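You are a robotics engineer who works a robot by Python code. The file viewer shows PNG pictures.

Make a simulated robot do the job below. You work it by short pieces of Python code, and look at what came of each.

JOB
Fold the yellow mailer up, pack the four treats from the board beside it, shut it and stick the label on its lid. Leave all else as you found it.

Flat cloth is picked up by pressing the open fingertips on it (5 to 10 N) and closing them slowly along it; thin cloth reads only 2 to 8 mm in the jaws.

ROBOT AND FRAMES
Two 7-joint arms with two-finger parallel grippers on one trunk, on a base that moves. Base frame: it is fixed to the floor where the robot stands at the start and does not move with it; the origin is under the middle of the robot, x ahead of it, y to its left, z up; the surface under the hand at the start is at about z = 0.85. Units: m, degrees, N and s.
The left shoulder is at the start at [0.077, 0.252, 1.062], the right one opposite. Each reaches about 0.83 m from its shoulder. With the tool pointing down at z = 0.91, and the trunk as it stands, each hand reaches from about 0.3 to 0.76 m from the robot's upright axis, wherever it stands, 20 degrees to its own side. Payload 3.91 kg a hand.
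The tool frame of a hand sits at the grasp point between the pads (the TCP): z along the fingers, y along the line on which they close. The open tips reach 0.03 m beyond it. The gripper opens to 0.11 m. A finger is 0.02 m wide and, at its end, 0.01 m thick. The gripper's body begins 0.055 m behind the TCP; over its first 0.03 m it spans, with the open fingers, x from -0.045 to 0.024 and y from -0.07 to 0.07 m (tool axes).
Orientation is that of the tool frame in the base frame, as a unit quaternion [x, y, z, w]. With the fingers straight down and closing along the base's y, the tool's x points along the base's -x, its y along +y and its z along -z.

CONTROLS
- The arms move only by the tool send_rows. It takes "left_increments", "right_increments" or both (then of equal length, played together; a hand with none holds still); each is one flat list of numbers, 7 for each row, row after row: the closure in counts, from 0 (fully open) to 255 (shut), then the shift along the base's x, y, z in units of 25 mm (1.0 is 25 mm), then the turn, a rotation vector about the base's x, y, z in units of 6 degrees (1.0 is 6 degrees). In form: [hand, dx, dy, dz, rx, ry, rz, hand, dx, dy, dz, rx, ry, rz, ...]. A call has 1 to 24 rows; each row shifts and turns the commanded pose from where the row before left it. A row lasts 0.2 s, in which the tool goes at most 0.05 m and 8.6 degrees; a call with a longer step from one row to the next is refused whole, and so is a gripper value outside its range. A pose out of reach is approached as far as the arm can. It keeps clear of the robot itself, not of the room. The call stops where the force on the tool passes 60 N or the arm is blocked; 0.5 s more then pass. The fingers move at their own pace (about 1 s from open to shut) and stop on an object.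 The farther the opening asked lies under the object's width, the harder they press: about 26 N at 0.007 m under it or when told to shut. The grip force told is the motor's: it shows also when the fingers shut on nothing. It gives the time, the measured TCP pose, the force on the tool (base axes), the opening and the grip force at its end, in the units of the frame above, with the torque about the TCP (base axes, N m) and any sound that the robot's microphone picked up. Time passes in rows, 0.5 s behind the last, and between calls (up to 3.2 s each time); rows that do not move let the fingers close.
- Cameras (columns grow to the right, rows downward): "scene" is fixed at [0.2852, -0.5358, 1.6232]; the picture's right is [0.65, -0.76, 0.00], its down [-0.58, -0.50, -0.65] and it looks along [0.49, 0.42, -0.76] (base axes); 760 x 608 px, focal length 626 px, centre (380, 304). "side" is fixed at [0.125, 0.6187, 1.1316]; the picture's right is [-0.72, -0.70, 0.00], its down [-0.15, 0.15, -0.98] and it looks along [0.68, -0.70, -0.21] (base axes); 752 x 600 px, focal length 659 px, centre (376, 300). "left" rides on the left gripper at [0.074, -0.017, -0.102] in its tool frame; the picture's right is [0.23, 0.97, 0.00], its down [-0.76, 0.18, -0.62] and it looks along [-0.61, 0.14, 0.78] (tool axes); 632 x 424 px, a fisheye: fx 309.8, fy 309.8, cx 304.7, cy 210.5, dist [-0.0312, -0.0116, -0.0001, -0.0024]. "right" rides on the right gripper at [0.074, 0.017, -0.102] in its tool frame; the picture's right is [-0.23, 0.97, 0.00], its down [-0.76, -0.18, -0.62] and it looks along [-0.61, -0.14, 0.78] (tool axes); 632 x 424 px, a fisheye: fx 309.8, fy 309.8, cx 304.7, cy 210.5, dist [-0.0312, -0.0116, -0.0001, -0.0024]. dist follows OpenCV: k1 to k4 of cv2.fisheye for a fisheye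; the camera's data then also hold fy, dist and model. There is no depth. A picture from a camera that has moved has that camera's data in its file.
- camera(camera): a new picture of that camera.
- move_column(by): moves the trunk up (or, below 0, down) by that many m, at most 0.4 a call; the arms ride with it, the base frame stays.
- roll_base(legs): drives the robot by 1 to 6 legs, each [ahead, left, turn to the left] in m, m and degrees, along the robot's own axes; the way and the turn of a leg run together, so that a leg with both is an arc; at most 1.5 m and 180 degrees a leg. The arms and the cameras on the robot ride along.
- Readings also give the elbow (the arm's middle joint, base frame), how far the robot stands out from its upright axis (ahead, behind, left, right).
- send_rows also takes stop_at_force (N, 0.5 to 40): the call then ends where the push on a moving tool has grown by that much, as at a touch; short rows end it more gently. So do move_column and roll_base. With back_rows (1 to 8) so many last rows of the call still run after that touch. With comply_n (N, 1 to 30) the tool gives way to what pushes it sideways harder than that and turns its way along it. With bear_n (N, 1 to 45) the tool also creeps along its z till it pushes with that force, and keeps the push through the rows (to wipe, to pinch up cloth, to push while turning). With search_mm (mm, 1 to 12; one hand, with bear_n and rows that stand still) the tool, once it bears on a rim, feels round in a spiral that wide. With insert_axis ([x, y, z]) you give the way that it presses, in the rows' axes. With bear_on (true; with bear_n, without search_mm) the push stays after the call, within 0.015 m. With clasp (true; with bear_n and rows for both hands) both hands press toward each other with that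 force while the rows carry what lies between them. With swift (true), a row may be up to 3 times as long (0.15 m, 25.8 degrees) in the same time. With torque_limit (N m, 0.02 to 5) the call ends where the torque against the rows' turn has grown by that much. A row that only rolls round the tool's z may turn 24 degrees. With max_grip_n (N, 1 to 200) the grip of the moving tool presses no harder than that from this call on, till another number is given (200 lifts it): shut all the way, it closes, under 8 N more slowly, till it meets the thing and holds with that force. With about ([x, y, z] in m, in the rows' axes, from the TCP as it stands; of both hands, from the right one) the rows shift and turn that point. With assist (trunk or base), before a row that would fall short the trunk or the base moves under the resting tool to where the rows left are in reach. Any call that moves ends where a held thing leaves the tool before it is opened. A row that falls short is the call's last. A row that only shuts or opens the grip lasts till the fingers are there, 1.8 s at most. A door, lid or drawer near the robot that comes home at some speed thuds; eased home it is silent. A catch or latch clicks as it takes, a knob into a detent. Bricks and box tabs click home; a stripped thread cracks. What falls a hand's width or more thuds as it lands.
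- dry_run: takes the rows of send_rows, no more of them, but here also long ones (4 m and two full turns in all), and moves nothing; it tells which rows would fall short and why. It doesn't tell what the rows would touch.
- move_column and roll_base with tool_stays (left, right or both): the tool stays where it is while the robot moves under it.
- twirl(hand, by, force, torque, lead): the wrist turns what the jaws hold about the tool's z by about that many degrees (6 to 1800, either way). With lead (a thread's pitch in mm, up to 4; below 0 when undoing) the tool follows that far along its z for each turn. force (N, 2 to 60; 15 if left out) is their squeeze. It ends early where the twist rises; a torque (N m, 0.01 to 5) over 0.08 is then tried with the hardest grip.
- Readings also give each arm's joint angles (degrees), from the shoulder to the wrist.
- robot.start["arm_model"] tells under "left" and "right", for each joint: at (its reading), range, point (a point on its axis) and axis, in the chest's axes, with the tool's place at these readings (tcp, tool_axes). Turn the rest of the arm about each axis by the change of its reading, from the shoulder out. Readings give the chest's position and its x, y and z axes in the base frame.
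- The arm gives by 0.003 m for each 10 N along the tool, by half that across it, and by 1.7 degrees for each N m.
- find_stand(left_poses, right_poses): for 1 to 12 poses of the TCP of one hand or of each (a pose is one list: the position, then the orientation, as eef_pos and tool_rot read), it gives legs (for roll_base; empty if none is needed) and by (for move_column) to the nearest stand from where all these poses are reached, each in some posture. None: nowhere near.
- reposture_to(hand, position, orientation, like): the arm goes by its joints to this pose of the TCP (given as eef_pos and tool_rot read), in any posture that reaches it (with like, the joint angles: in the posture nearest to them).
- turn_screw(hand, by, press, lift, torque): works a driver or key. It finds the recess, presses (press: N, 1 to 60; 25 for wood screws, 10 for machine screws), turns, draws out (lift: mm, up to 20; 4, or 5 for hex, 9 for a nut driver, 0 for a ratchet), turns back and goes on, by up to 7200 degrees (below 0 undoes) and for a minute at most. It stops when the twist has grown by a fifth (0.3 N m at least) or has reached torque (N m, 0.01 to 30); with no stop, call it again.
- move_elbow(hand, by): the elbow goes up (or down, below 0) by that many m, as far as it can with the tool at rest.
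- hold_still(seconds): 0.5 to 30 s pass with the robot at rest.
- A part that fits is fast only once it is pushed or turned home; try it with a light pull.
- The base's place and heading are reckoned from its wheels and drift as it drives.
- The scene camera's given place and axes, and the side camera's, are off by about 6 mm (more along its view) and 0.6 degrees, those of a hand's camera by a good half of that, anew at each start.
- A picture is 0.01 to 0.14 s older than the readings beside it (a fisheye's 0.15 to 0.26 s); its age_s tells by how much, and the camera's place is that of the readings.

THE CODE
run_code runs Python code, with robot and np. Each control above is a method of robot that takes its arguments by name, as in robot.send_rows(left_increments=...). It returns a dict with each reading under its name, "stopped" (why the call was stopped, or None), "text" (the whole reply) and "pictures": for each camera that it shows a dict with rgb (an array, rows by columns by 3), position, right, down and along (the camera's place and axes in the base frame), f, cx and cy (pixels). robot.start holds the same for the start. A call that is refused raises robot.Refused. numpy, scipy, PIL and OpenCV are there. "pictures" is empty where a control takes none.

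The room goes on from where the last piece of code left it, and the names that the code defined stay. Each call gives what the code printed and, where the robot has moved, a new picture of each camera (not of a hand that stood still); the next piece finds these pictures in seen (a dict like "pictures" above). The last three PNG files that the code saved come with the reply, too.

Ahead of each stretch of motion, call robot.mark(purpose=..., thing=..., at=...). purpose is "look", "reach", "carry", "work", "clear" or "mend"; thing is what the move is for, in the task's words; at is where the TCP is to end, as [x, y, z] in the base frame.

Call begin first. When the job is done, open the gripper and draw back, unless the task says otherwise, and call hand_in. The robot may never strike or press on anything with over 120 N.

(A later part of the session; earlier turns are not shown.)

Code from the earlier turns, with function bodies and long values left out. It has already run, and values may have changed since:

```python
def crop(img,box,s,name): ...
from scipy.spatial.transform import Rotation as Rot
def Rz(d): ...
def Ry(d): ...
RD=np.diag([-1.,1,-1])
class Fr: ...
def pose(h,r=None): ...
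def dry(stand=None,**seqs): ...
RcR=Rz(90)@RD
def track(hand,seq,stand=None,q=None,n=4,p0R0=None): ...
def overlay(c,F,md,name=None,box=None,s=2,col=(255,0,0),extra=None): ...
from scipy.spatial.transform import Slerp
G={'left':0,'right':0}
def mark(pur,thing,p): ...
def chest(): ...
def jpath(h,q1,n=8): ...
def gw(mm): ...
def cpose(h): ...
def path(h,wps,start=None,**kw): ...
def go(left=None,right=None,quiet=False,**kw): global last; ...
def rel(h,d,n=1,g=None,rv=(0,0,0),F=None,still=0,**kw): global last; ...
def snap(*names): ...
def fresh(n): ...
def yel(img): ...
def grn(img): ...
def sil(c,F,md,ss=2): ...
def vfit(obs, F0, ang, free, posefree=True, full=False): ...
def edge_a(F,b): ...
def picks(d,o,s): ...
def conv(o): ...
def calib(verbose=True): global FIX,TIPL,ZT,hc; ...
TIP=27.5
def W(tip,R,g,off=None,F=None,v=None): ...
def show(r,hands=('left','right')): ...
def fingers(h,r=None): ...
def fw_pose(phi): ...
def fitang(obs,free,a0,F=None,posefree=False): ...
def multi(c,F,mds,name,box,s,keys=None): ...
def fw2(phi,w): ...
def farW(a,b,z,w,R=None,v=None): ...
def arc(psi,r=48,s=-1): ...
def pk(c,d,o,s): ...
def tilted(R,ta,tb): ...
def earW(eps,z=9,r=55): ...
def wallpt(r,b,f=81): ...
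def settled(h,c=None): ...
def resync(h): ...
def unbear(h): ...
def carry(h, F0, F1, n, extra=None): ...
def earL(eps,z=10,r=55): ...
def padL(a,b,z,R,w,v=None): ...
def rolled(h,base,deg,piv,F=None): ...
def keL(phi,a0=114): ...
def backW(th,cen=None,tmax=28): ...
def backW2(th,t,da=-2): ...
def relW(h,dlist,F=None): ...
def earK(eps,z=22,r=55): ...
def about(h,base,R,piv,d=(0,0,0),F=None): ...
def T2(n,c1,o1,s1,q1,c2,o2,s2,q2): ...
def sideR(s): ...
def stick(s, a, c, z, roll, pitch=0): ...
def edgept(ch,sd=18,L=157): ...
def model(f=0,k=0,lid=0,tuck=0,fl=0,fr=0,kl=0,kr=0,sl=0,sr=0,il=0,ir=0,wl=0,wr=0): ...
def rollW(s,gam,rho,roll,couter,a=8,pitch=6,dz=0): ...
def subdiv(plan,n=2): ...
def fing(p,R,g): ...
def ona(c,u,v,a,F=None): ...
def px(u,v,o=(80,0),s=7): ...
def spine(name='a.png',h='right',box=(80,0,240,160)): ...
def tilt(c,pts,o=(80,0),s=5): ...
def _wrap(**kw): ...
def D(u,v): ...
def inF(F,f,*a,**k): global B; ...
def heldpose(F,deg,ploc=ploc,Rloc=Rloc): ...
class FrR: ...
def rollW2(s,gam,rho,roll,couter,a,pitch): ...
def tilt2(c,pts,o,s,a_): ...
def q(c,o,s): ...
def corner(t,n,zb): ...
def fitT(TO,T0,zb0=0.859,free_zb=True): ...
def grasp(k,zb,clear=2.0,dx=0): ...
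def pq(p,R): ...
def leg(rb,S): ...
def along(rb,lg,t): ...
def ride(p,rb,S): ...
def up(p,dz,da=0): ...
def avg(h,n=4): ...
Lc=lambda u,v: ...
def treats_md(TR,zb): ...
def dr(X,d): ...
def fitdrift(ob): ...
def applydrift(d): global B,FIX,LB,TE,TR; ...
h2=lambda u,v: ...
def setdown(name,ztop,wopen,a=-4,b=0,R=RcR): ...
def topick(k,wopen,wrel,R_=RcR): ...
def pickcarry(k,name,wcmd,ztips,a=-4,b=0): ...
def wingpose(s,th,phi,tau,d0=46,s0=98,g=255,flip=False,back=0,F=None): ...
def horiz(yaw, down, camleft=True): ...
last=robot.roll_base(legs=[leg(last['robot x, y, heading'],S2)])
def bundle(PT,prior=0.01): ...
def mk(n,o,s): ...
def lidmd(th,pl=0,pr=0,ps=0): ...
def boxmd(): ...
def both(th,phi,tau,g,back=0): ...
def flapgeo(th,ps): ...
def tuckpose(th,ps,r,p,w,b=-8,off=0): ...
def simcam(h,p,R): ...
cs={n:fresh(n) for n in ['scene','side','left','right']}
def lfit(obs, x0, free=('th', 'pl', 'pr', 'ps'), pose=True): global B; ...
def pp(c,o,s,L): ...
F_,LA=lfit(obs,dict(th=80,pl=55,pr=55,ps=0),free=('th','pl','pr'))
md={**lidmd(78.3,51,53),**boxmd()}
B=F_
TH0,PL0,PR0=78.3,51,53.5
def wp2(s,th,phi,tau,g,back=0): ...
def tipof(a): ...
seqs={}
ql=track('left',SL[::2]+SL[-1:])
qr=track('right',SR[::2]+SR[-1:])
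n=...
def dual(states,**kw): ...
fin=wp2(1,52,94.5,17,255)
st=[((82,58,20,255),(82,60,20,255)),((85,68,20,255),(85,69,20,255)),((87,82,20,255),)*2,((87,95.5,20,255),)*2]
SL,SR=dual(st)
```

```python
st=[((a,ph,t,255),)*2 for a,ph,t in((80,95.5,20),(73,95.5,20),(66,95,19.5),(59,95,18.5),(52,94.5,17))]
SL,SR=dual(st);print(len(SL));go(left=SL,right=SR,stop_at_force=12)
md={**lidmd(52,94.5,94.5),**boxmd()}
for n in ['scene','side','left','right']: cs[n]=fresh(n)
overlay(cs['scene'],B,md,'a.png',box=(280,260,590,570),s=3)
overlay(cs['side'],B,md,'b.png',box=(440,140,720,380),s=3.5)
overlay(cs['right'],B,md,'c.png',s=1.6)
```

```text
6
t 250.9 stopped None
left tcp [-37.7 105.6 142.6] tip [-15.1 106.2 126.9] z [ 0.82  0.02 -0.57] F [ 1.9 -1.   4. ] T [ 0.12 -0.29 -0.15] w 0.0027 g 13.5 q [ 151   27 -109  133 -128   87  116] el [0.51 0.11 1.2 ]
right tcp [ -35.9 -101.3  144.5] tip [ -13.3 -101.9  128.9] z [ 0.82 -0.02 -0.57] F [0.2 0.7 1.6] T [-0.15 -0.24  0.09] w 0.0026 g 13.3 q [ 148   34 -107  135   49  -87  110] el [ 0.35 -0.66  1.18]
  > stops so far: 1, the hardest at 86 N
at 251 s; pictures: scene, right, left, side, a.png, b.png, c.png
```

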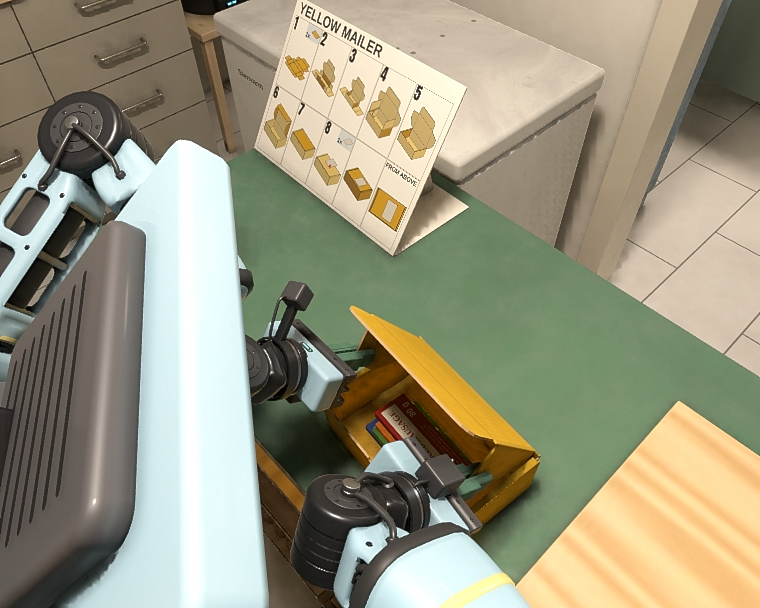

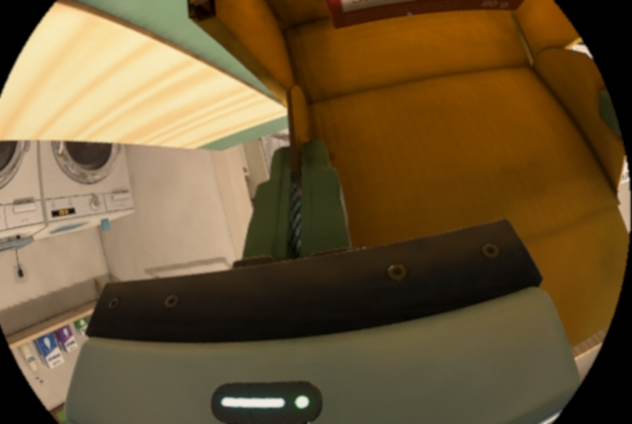

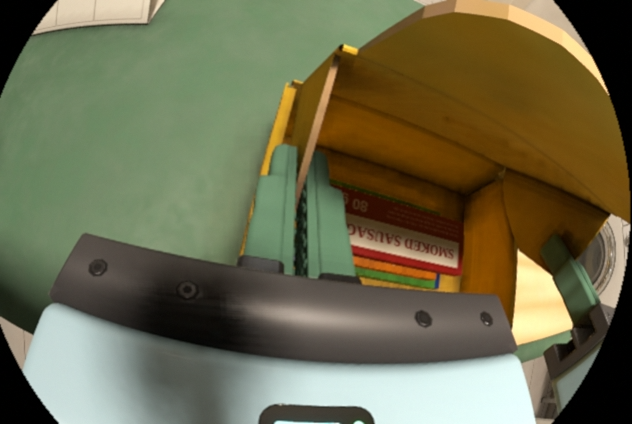

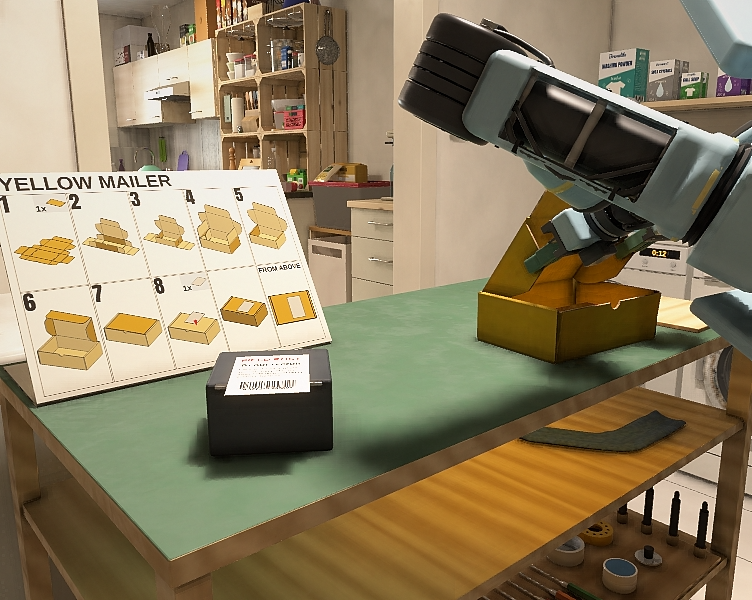

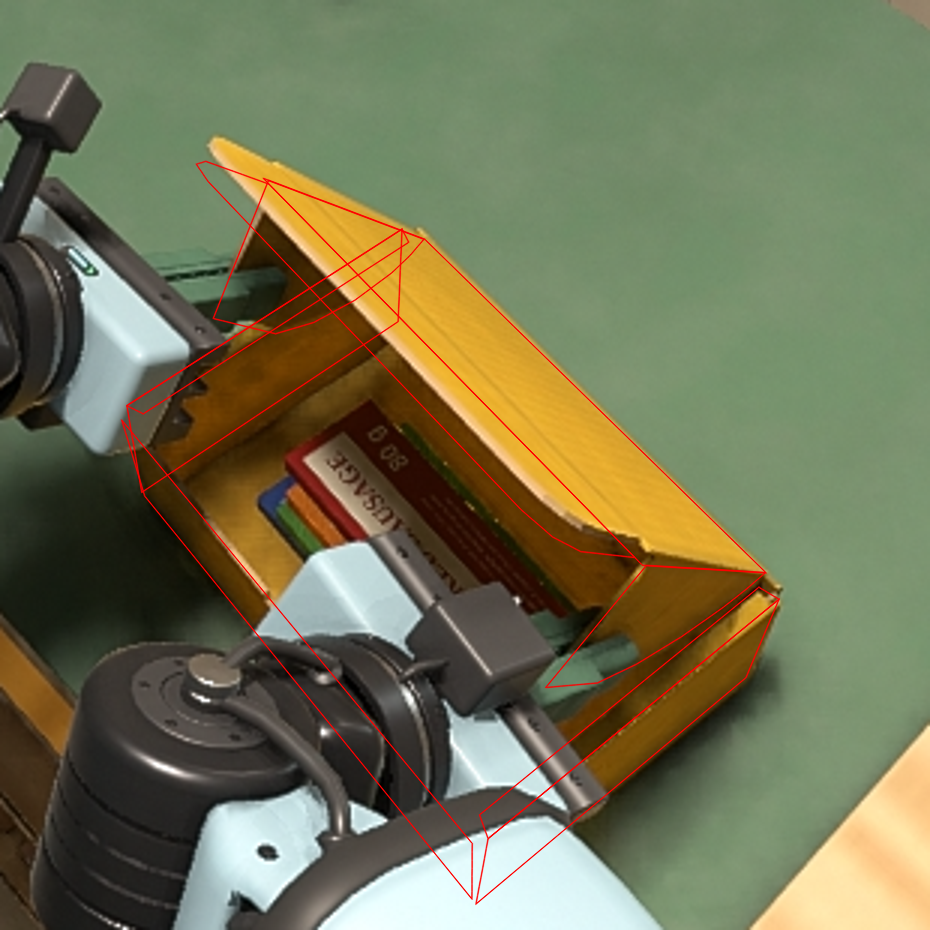

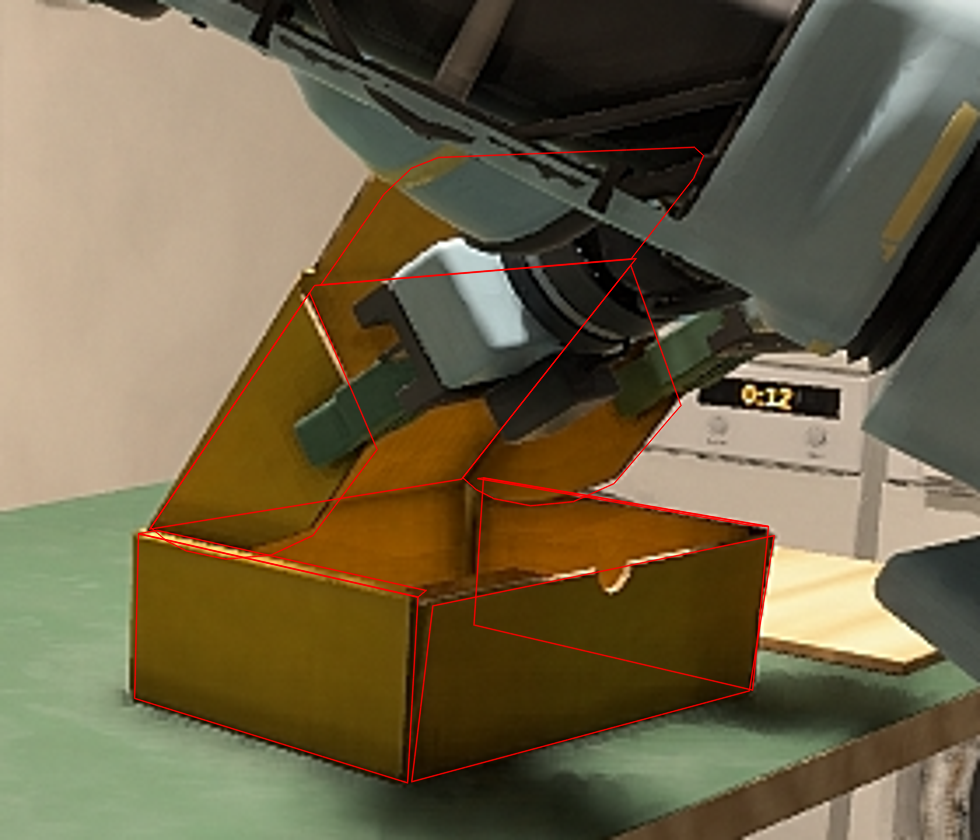

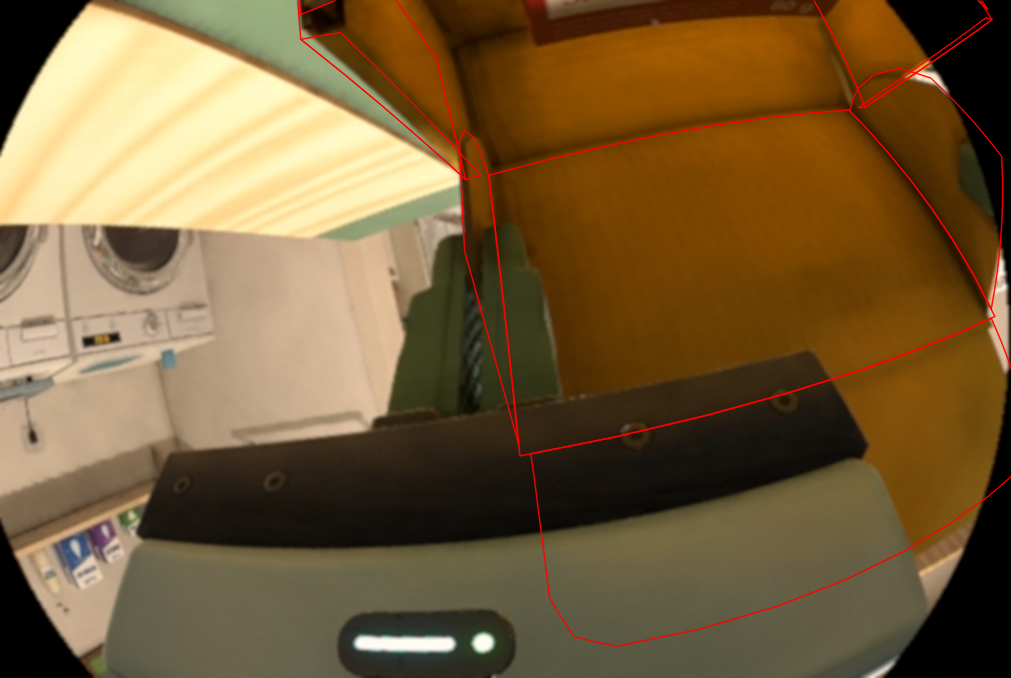

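```python
obs=pp('scene',(280,260),3,[('tuck',3,548,497),('tuck',4,213,142),('lid',2,645,549),('lid',3,274,166),('lid',1,768,570)])+pp('side',(440,140),3.5,[('lid',3,307,274),('side1',1,130,696),('side1',0,405,780),('front',1,751,689)])
F_,LA=lfit(obs,dict(th=54,pl=94,pr=94,ps=0),free=('th','ps'))
md={**lidmd(**LA),**boxmd()}
overlay(cs['scene'],F_,md,'a.png',box=(280,260,590,570),s=3)
overlay(cs['side'],F_,md,'b.png',box=(440,140,720,380),s=3.5)
print(RcR.round(2))
th=LA['th']
wps=[wp2(-1,52,94.5,17,gw(14),50),W((-66,-185,195),Rz(12)@Ry(-40)@Rz(14)@RD,gw(25)), W((-35,-170,278),Ry(-20)@Rz(62)@RD,gw(50)), W((5,-45,282),Ry(-10)@RcR,gw(72)), tuckpose(th,0,47,10,72,off=14),tuckpose(th,8,47,10,72)]
for a in wps: print(tipof(a).round(1))
S=path('right',wps);print(len(S));print(dry(right=S[:24]));track('right',S[::2]+S[-1:])
pl,Rl=pose('left');print('left cam',B.inv(pl+Rl@np.array([.074,-.017,-.102])).round())
a=wps[-1]
for nm,v in(('cam',(74,17,-102)),('body+',(24,70,-55)),('body-',(-45,70,-55)),('body+r',(24,-70,-55)),('body-r',(-45,-70,-55)),('dark',(-75,0,-100)),('ftip',(0,37,27.5)),('rtip',(0,-37,27.5))): print(nm,B.inv(a[0]+a[1]@np.array(v)/1000).round())
print(flapgeo(th,0))
```

```text
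shift [1.  0.4 0. ] 0.03 {'th': 54.2, 'pl': 94.0, 'pr': 94.0, 'ps': -1.4} [-3.  -7.   7.4  9.5  5.3  0.9 -0.3 -0.  -0.6  0.3 -1.4  1.1  1.2  1.
  0.1  1.2 -1.9  0.7]
[[-0. -1.  0.]
 [-1.  0.  0.]
 [ 0.  0. -1.]]
[ -53.7 -102.9  153.6]
[ -66. -185.  195.]
[ -35. -170.  278.]
[  5. -45. 282.]
[ 23.7  -8.  254.4]
[  6.1  -8.  242.6]
18
every row is in reach
r [ 145   35 -100  139   52  -93  110] err 0mm 0.0 elbow [ 0.35 -0.66  1.17] wrist [ 0.38 -0.36  1.12]
r [145  43 -89 142  63 -92  93] err 0mm 0.0 elbow [ 0.32 -0.7   1.16] wrist [ 0.36 -0.39  1.16]
r [140  57 -78 139  75 -87  63] err 0mm 0.0 elbow [ 0.26 -0.75  1.13] wrist [ 0.36 -0.46  1.2 ]
r [142  57 -75 131  87 -90  43] err 0mm 0.0 elbow [ 0.26 -0.75  1.14] wrist [ 0.38 -0.48  1.24]
r [146  50 -74 120  96 -97  25] err 0mm 0.0 elbow [ 0.28 -0.72  1.17] wrist [ 0.42 -0.47  1.29]
r [ 151   43  -78  107  101 -103    8] err 0mm 0.0 elbow [ 0.31 -0.69  1.2 ] wrist [ 0.46 -0.46  1.33]
r [ 153   35  -82   97  104 -104   -7] err 0mm 0.0 elbow [ 0.33 -0.66  1.22] wrist [ 0.5  -0.43  1.34]
r [ 154   21  -86   82  108 -103  -22] err 0mm 0.0 elbow [ 0.37 -0.59  1.24] wrist [ 0.55 -0.36  1.35]
r [ 152    9  -89   70  107 -100  -28] err 0mm 0.0 elbow [ 0.4  -0.53  1.23] wrist [ 0.59 -0.31  1.32]
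r [152  12 -89  77 108 -99 -24] err 0mm 0.0 elbow [ 0.4  -0.54  1.23] wrist [ 0.58 -0.31  1.31]
left cam [-80. 126. 261.]
cam [-33. -82. 367.]
body+ [-77. -32. 312.]
body- [-77.  37. 312.]
body+r [ 61. -32. 336.]
body-r [ 61.  37. 336.]
dark [-16.  67. 368.]
ftip [-30.  -8. 236.]
rtip [ 43.  -8. 249.]
(array([ -3.46897472, 196.74066163]), array([-0.58482296,  0.81116096]), array([0.81116096, 0.58482296]))
at 251 s; pictures: scene, side, a.png, b.png
```

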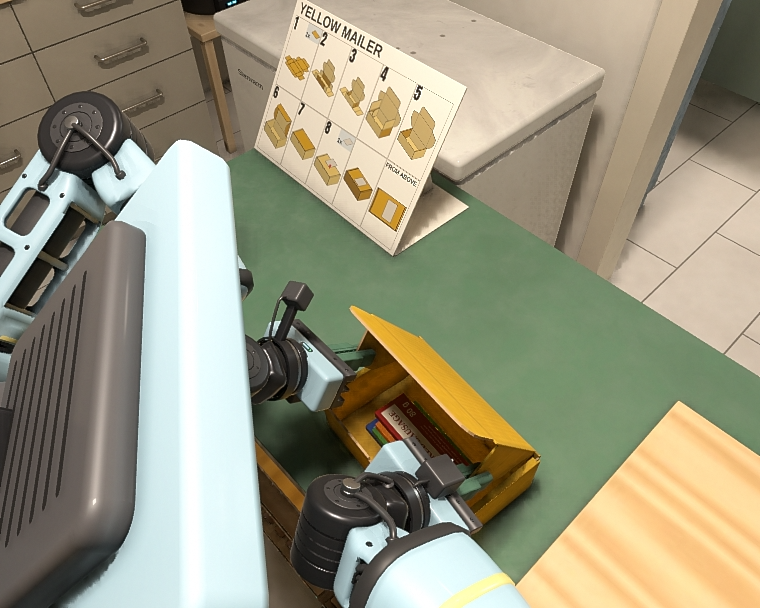

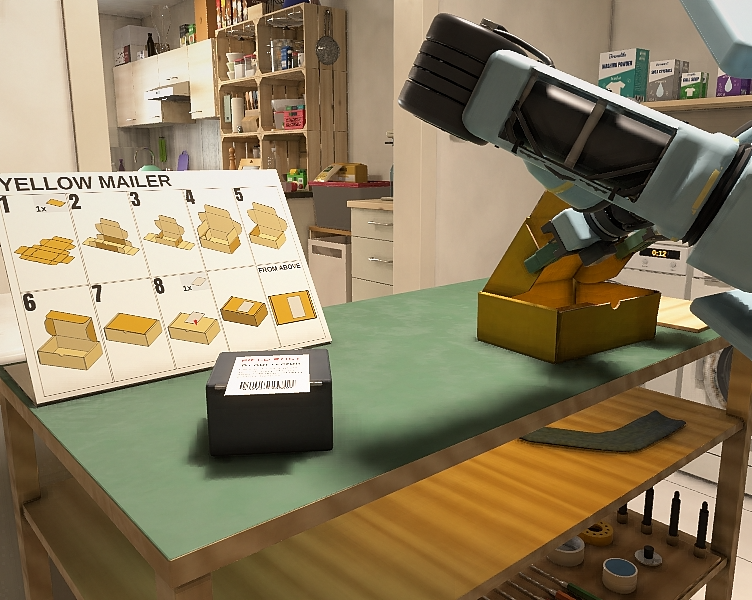

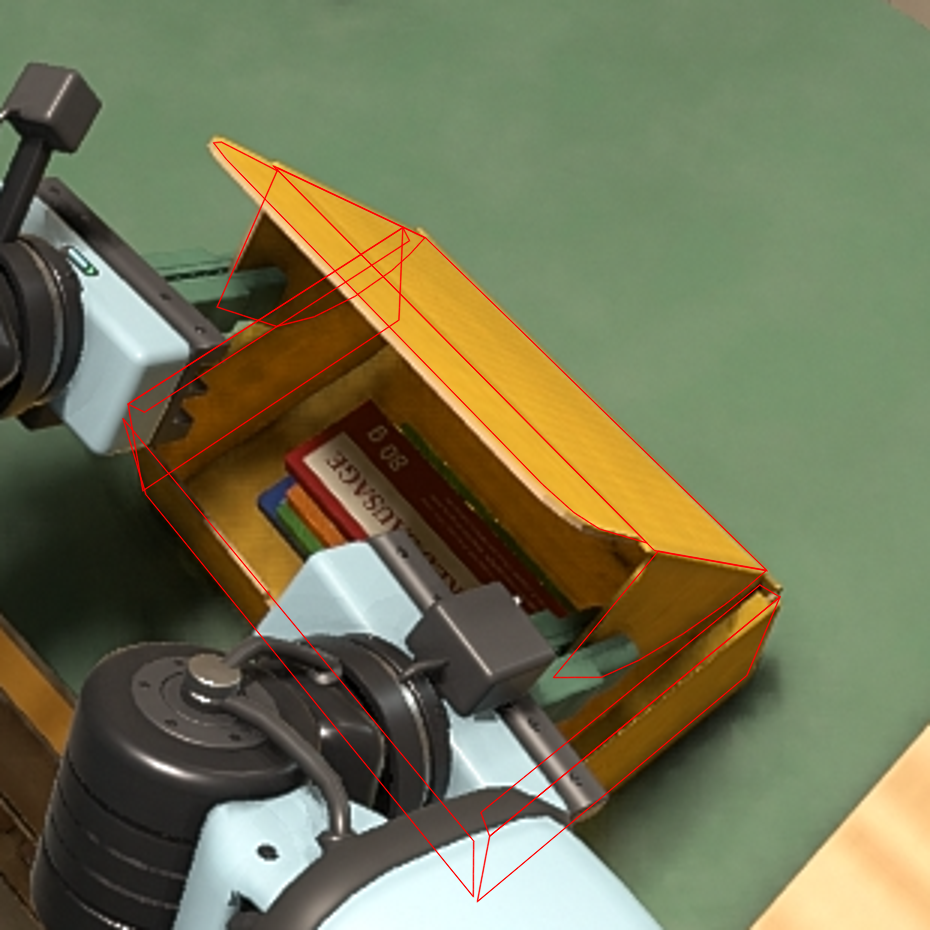

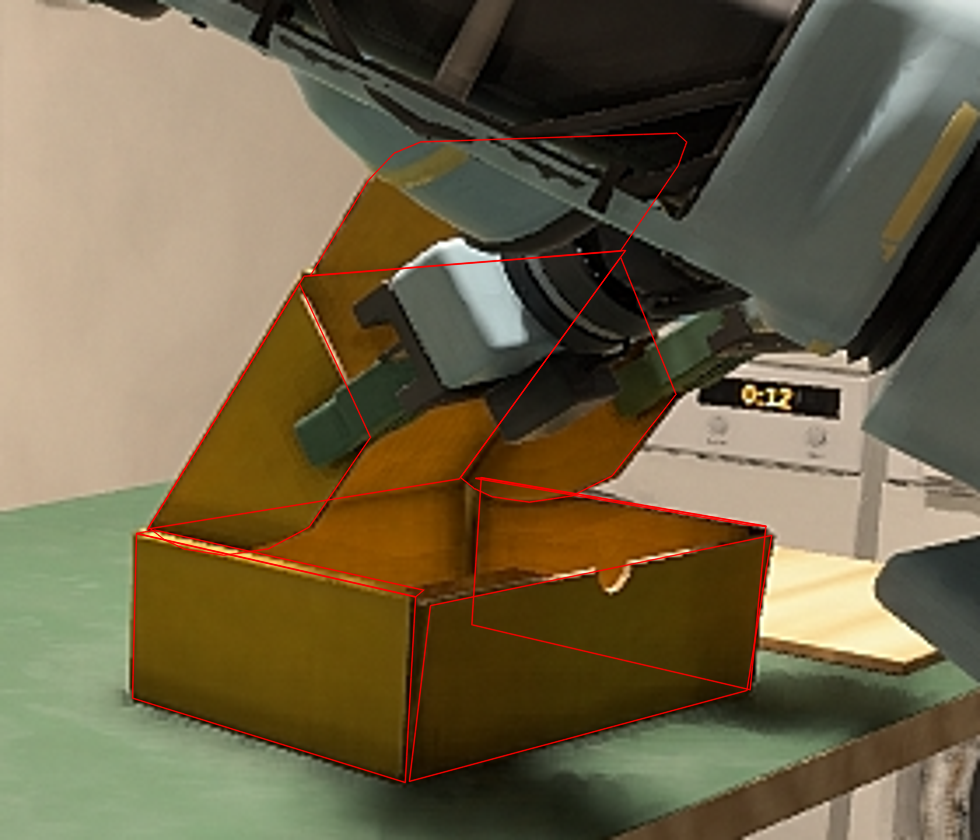

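```python
B=F_;th=54.2
p0,R0=cpose('right')
wps=[(p0-R0[:,2]*0.046,R0,gw(14)),W((-66,-185,195),Rz(12)@Ry(-40)@Rz(14)@RD,gw(25)), W((-35,-170,278),Ry(-20)@Rz(62)@RD,gw(50)), W((5,-45,280),Ry(-10)@RcR,gw(72)), tuckpose(th,-1.4,52,10,72,off=8)]
SR=[(p0,R0,gw(14))]*3
g0=G['right'];G['right']=gw(14);SR+=path('right',wps);G['right']=g0
pl,Rl=cpose('left');c=pl+Rl[:,2]*(TIP-13)/1000
SL=[(pl,Rl,255)]*6
for k in(1,2,3,4,5):
    Q=B.R@Ry(-k)@B.R.T;SL.append((c+Q@(pl-c),Q@Rl,255))
SL+=[SL[-1]]*(len(SR)-len(SL))
print(len(SR));t=dry(left=SL,right=SR);print(t)
print([tuple(int(v) for v in tipof(a).round()) for a in SR])
if 'every row is in reach' in t:
    mark('reach','yellow mailer (tuck flap of the lid)',SR[-1][0])
    go(left=SL,right=SR,max_grip_n=7)
    for n in ['scene','side','left','right']: cs[n]=fresh(n)
    md={**lidmd(th,94,88,-1.4),**boxmd()}
    overlay(cs['scene'],B,md,'a.png',box=(280,260,590,570),s=3)
    overlay(cs['left'],B,md,'b.png',s=1.6)
    overlay(cs['right'],B,md,'c.png',s=1.6)
```

```text
21
every row is in reach
[(-14, -104, 125), (-14, -104, 125), (-14, -104, 125), (-36, -103, 139), (-55, -105, 157), (-62, -122, 167), (-64, -148, 176), (-65, -173, 184), (-66, -185, 194), (-66, -185, 207), (-63, -183, 224), (-58, -181, 242), (-51, -178, 259), (-44, -175, 272), (-36, -170, 278), (-27, -157, 279), (-18, -127, 280), (-8, -90, 280), (2, -54, 280), (12, -23, 269), (17, -8, 255)]
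t 256.0 stopped None
left tcp [-37.8 105.4 140.3] tip [-14.  106.1 126.5] z [ 0.87  0.02 -0.5 ] F [-0.7 -0.3  1.7] T [ 0.04  0.02 -0.04] w 0.0027 g 8.3 q [ 150   25 -111  134 -134   90  120] el [0.51 0.11 1.2 ]
right tcp [ 10.8  -4.5 284.9] tip [ 15.5  -4.4 257.8] z [ 0.17  0.01 -0.99] F [ 0.2 -0.8  0. ] T [ 0.   -0.02  0.01] w 0.0726 g 0.1 q [ 150    9  -84   71  104 -104  -26] el [ 0.4  -0.53  1.22]
  > stops so far: 1, the hardest at 86 N
at 256 s; pictures: scene, right, left, side, a.png, b.png, c.png
```

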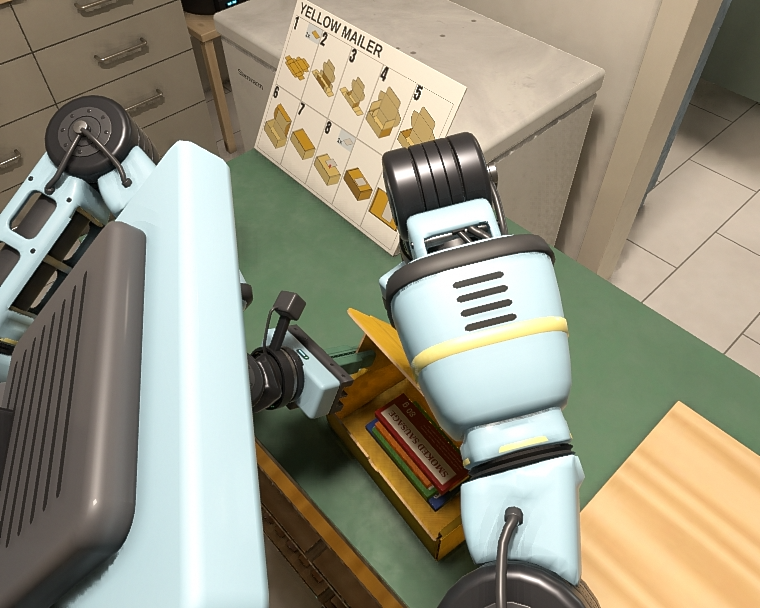

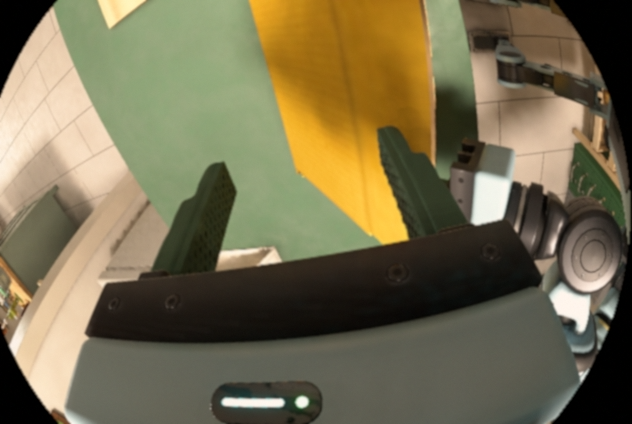

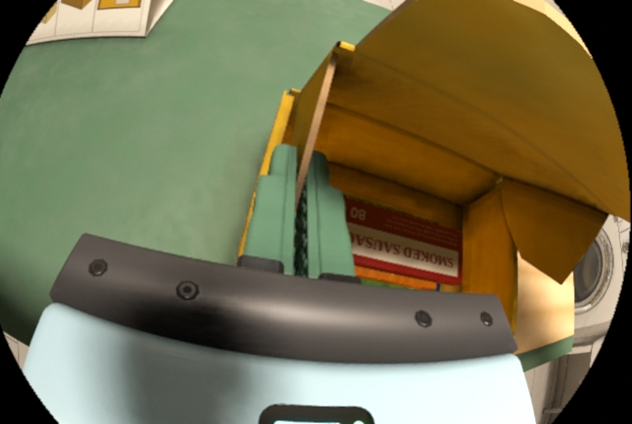

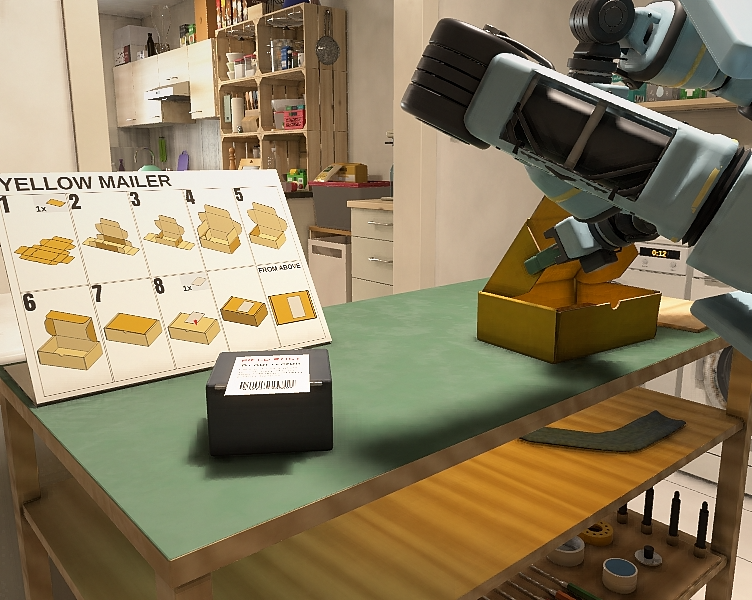

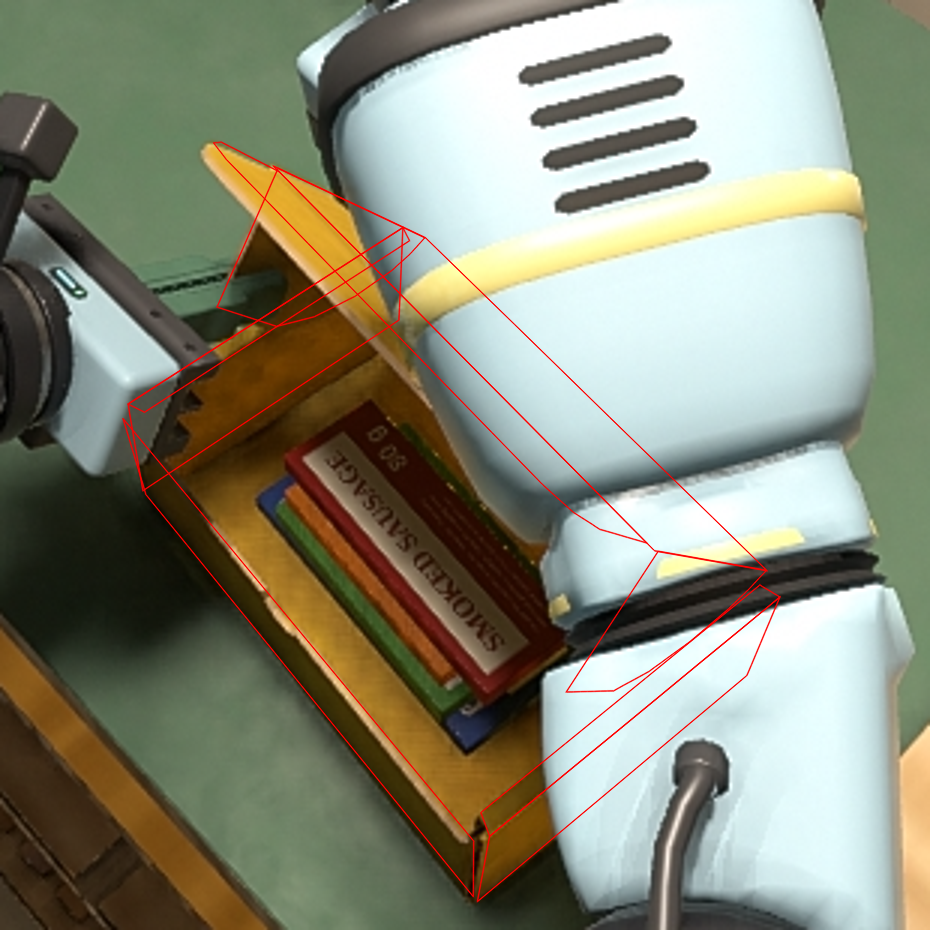

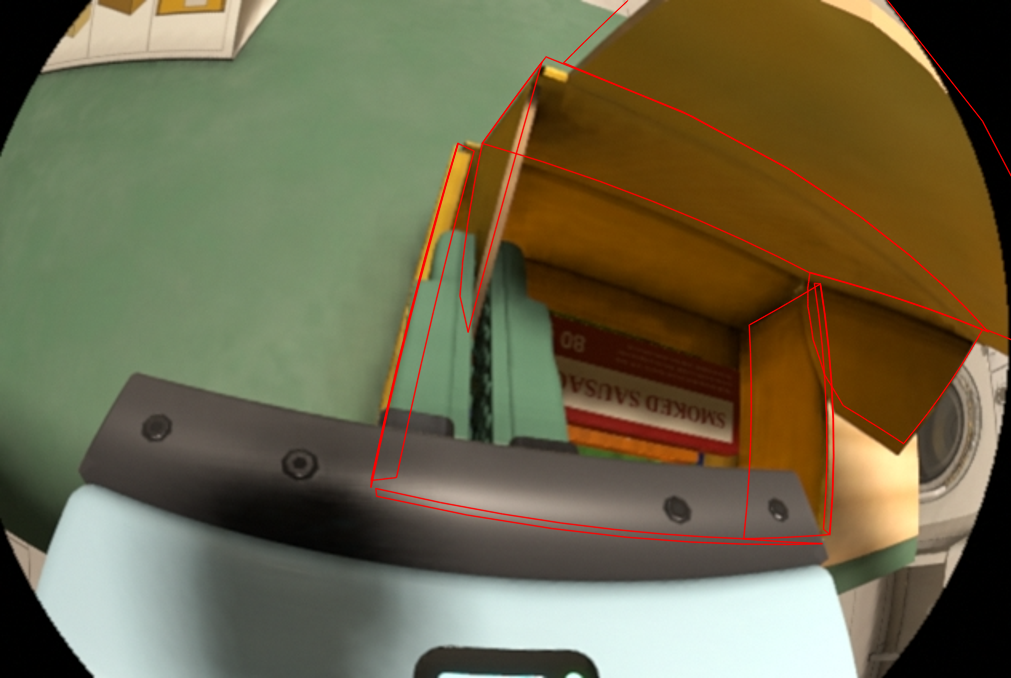

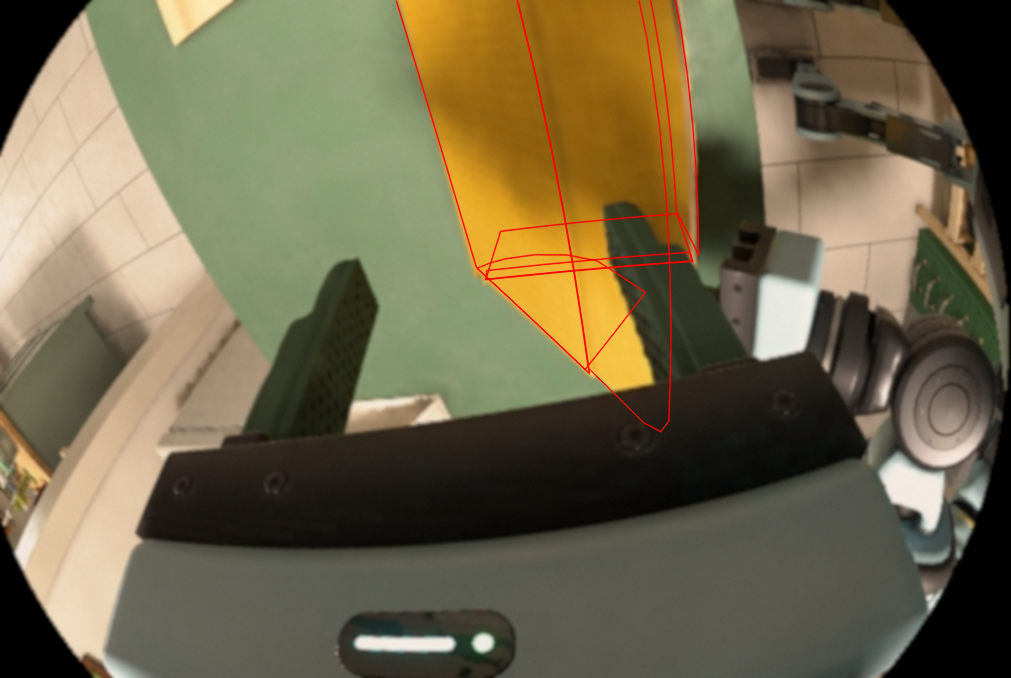

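```python
th=53.2
wps=[tuckpose(th,ps,r,p,72,b=-10) for ps,r,p in((4,52,10),(18,52,11),(33,52,13),(48,52,15),(62,52,17),(76,52,19))]
S=path('right',wps,v=0.012);print(len(S),dry(right=S))
mark('work','yellow mailer (fold the tuck flap)',S[-1][0])
go(right=S,stop_at_force=14,max_grip_n=200)
r=robot.hold_still(seconds=0.5) if False else last
for n in ['scene','side','left','right']: cs[n]=fresh(n)
md={**lidmd(th,94,88,76),**boxmd()}
overlay(cs['side'],B,md,'a.png',box=(440,140,720,380),s=3.5)
overlay(cs['left'],B,md,'b.png',s=1.6)
overlay(cs['right'],B,md,'c.png',s=1.6)
```

```text
9 every row is in reach
t 259.9 stopped stopped in row 9 (right hand): the force on the tool changed by as much as was asked; the commanded pose now lies on the row's line, as far along as the tool got
left tcp [-37.1 105.1 135.4] tip [-13.2 105.6 121.8] z [ 0.87  0.02 -0.49] F [-0.6 -0.2 -2.2] T [ 0.01 -0.01 -0.13] w 0.0027 g 8.2 q [ 150   25 -111  135 -135   90  120] el [0.51 0.1  1.2 ]
right tcp [-30.9  -6.8 234.3] tip [-22.9  -6.7 208. ] z [ 0.29  0.   -0.96] F [0.  1.6 5.1] T [0.02 0.19 0.  ] w 0.0723 g 0.1 q [148  16 -85  94  99 -96 -12] el [ 0.4  -0.57  1.21]
  > stops so far: 1, the hardest at 86 N
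  > stopped in row 9 (right hand): the force on the tool changed by as much as was asked; the commanded pose now lies on the row's line, as far along as the tool got
at 260 s; pictures: scene, right, side, a.png, b.png, c.png
```

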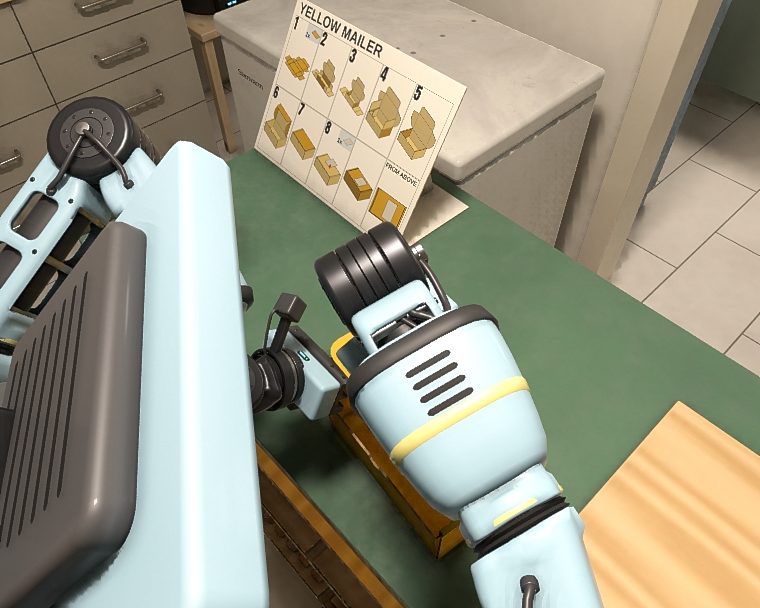

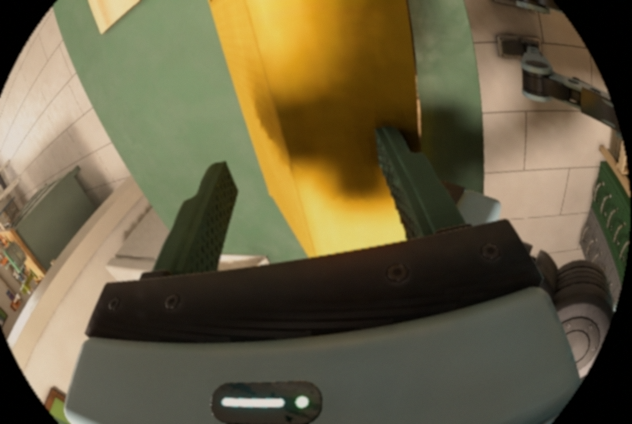

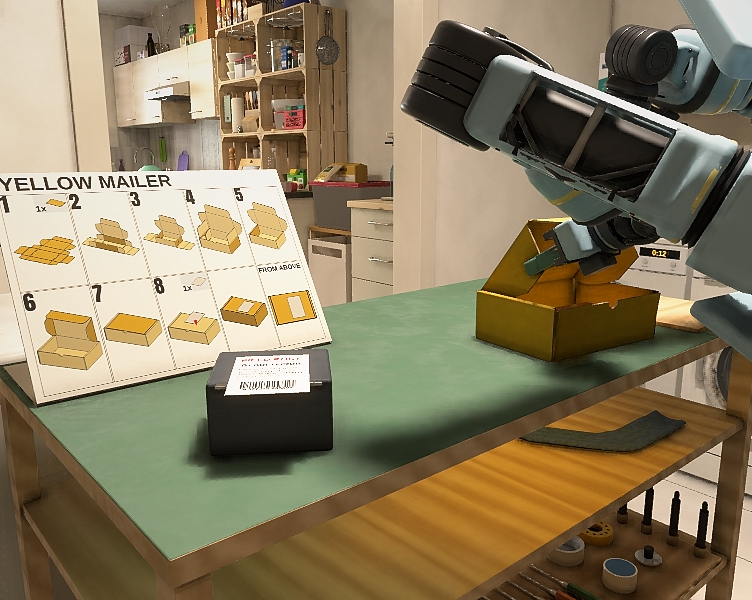

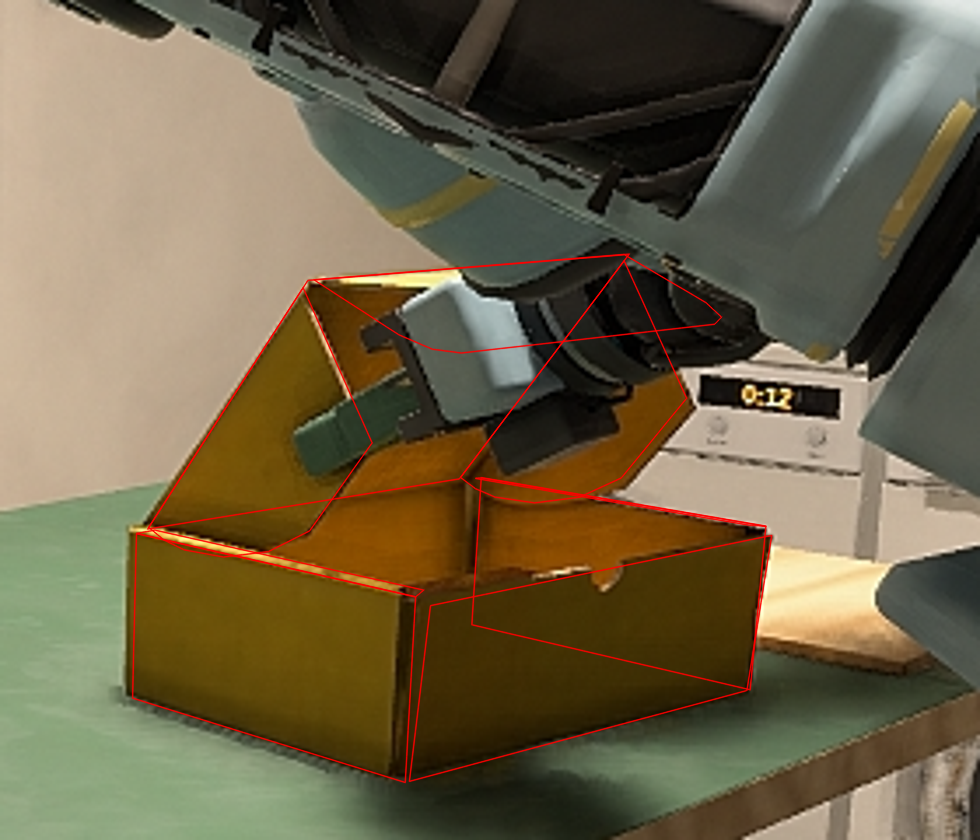

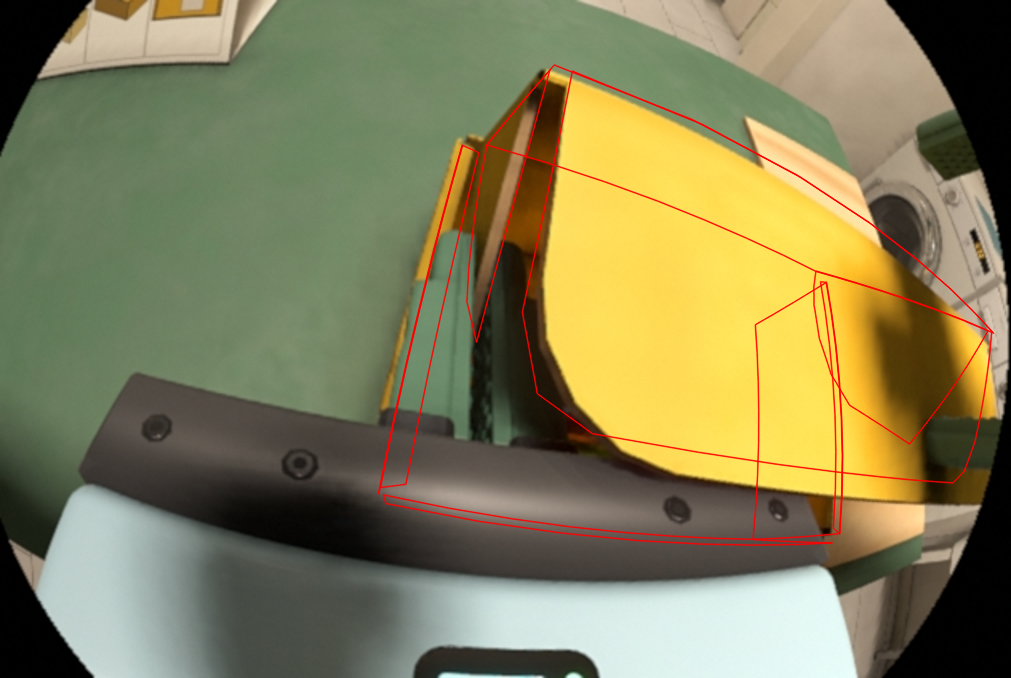

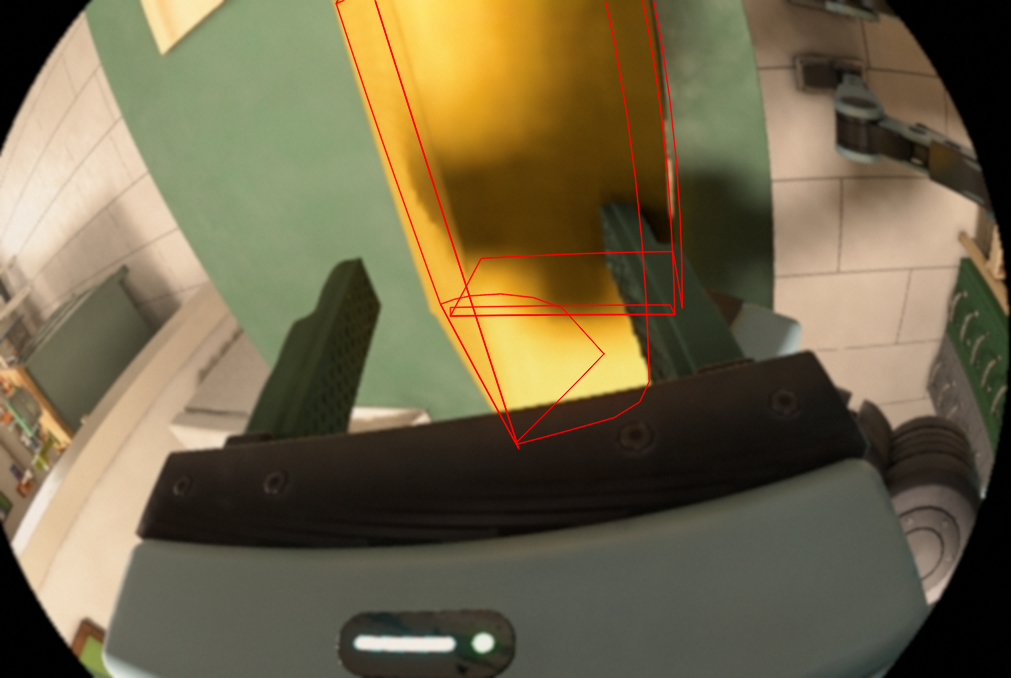

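```python
last=robot.hold_still(seconds=1.0);show(last)
for n in ['scene','side','left','right']: cs[n]=fresh(n)
for n in ['scene','side','left','right']: cs[n]['rgb']=avg(n,3)
crop(cs['side']['rgb'],(500,195,620,295),8,'a.png')
crop(cs['scene']['rgb'],(270,290,400,430),7,'b.png')
crop(cs['left']['rgb'],(250,20,632,360),2.6,'c.png')
```

```text
t 260.9 stopped None
left tcp [-37.4 105.2 135.1] tip [-13.5 105.8 121.5] z [ 0.87  0.02 -0.49] F [-0.1 -0.  -2.7] T [ 0.03 -0.02 -0.15] w 0.0027 g 8.1 q [ 150   25 -111  135 -135   90  120] el [0.51 0.1  1.2 ]
right tcp [-31.4  -6.8 234.5] tip [-23.   -6.7 208.3] z [ 0.31  0.01 -0.95] F [-0.8  2.9  4.9] T [ 0.1   0.24 -0.04] w 0.0726 g 0.1 q [148  17 -85  95  98 -96 -12] el [ 0.4  -0.57  1.21]
  > stops so far: 1, the hardest at 86 N
at 261 s; pictures: scene, side, a.png, b.png, c.png
```

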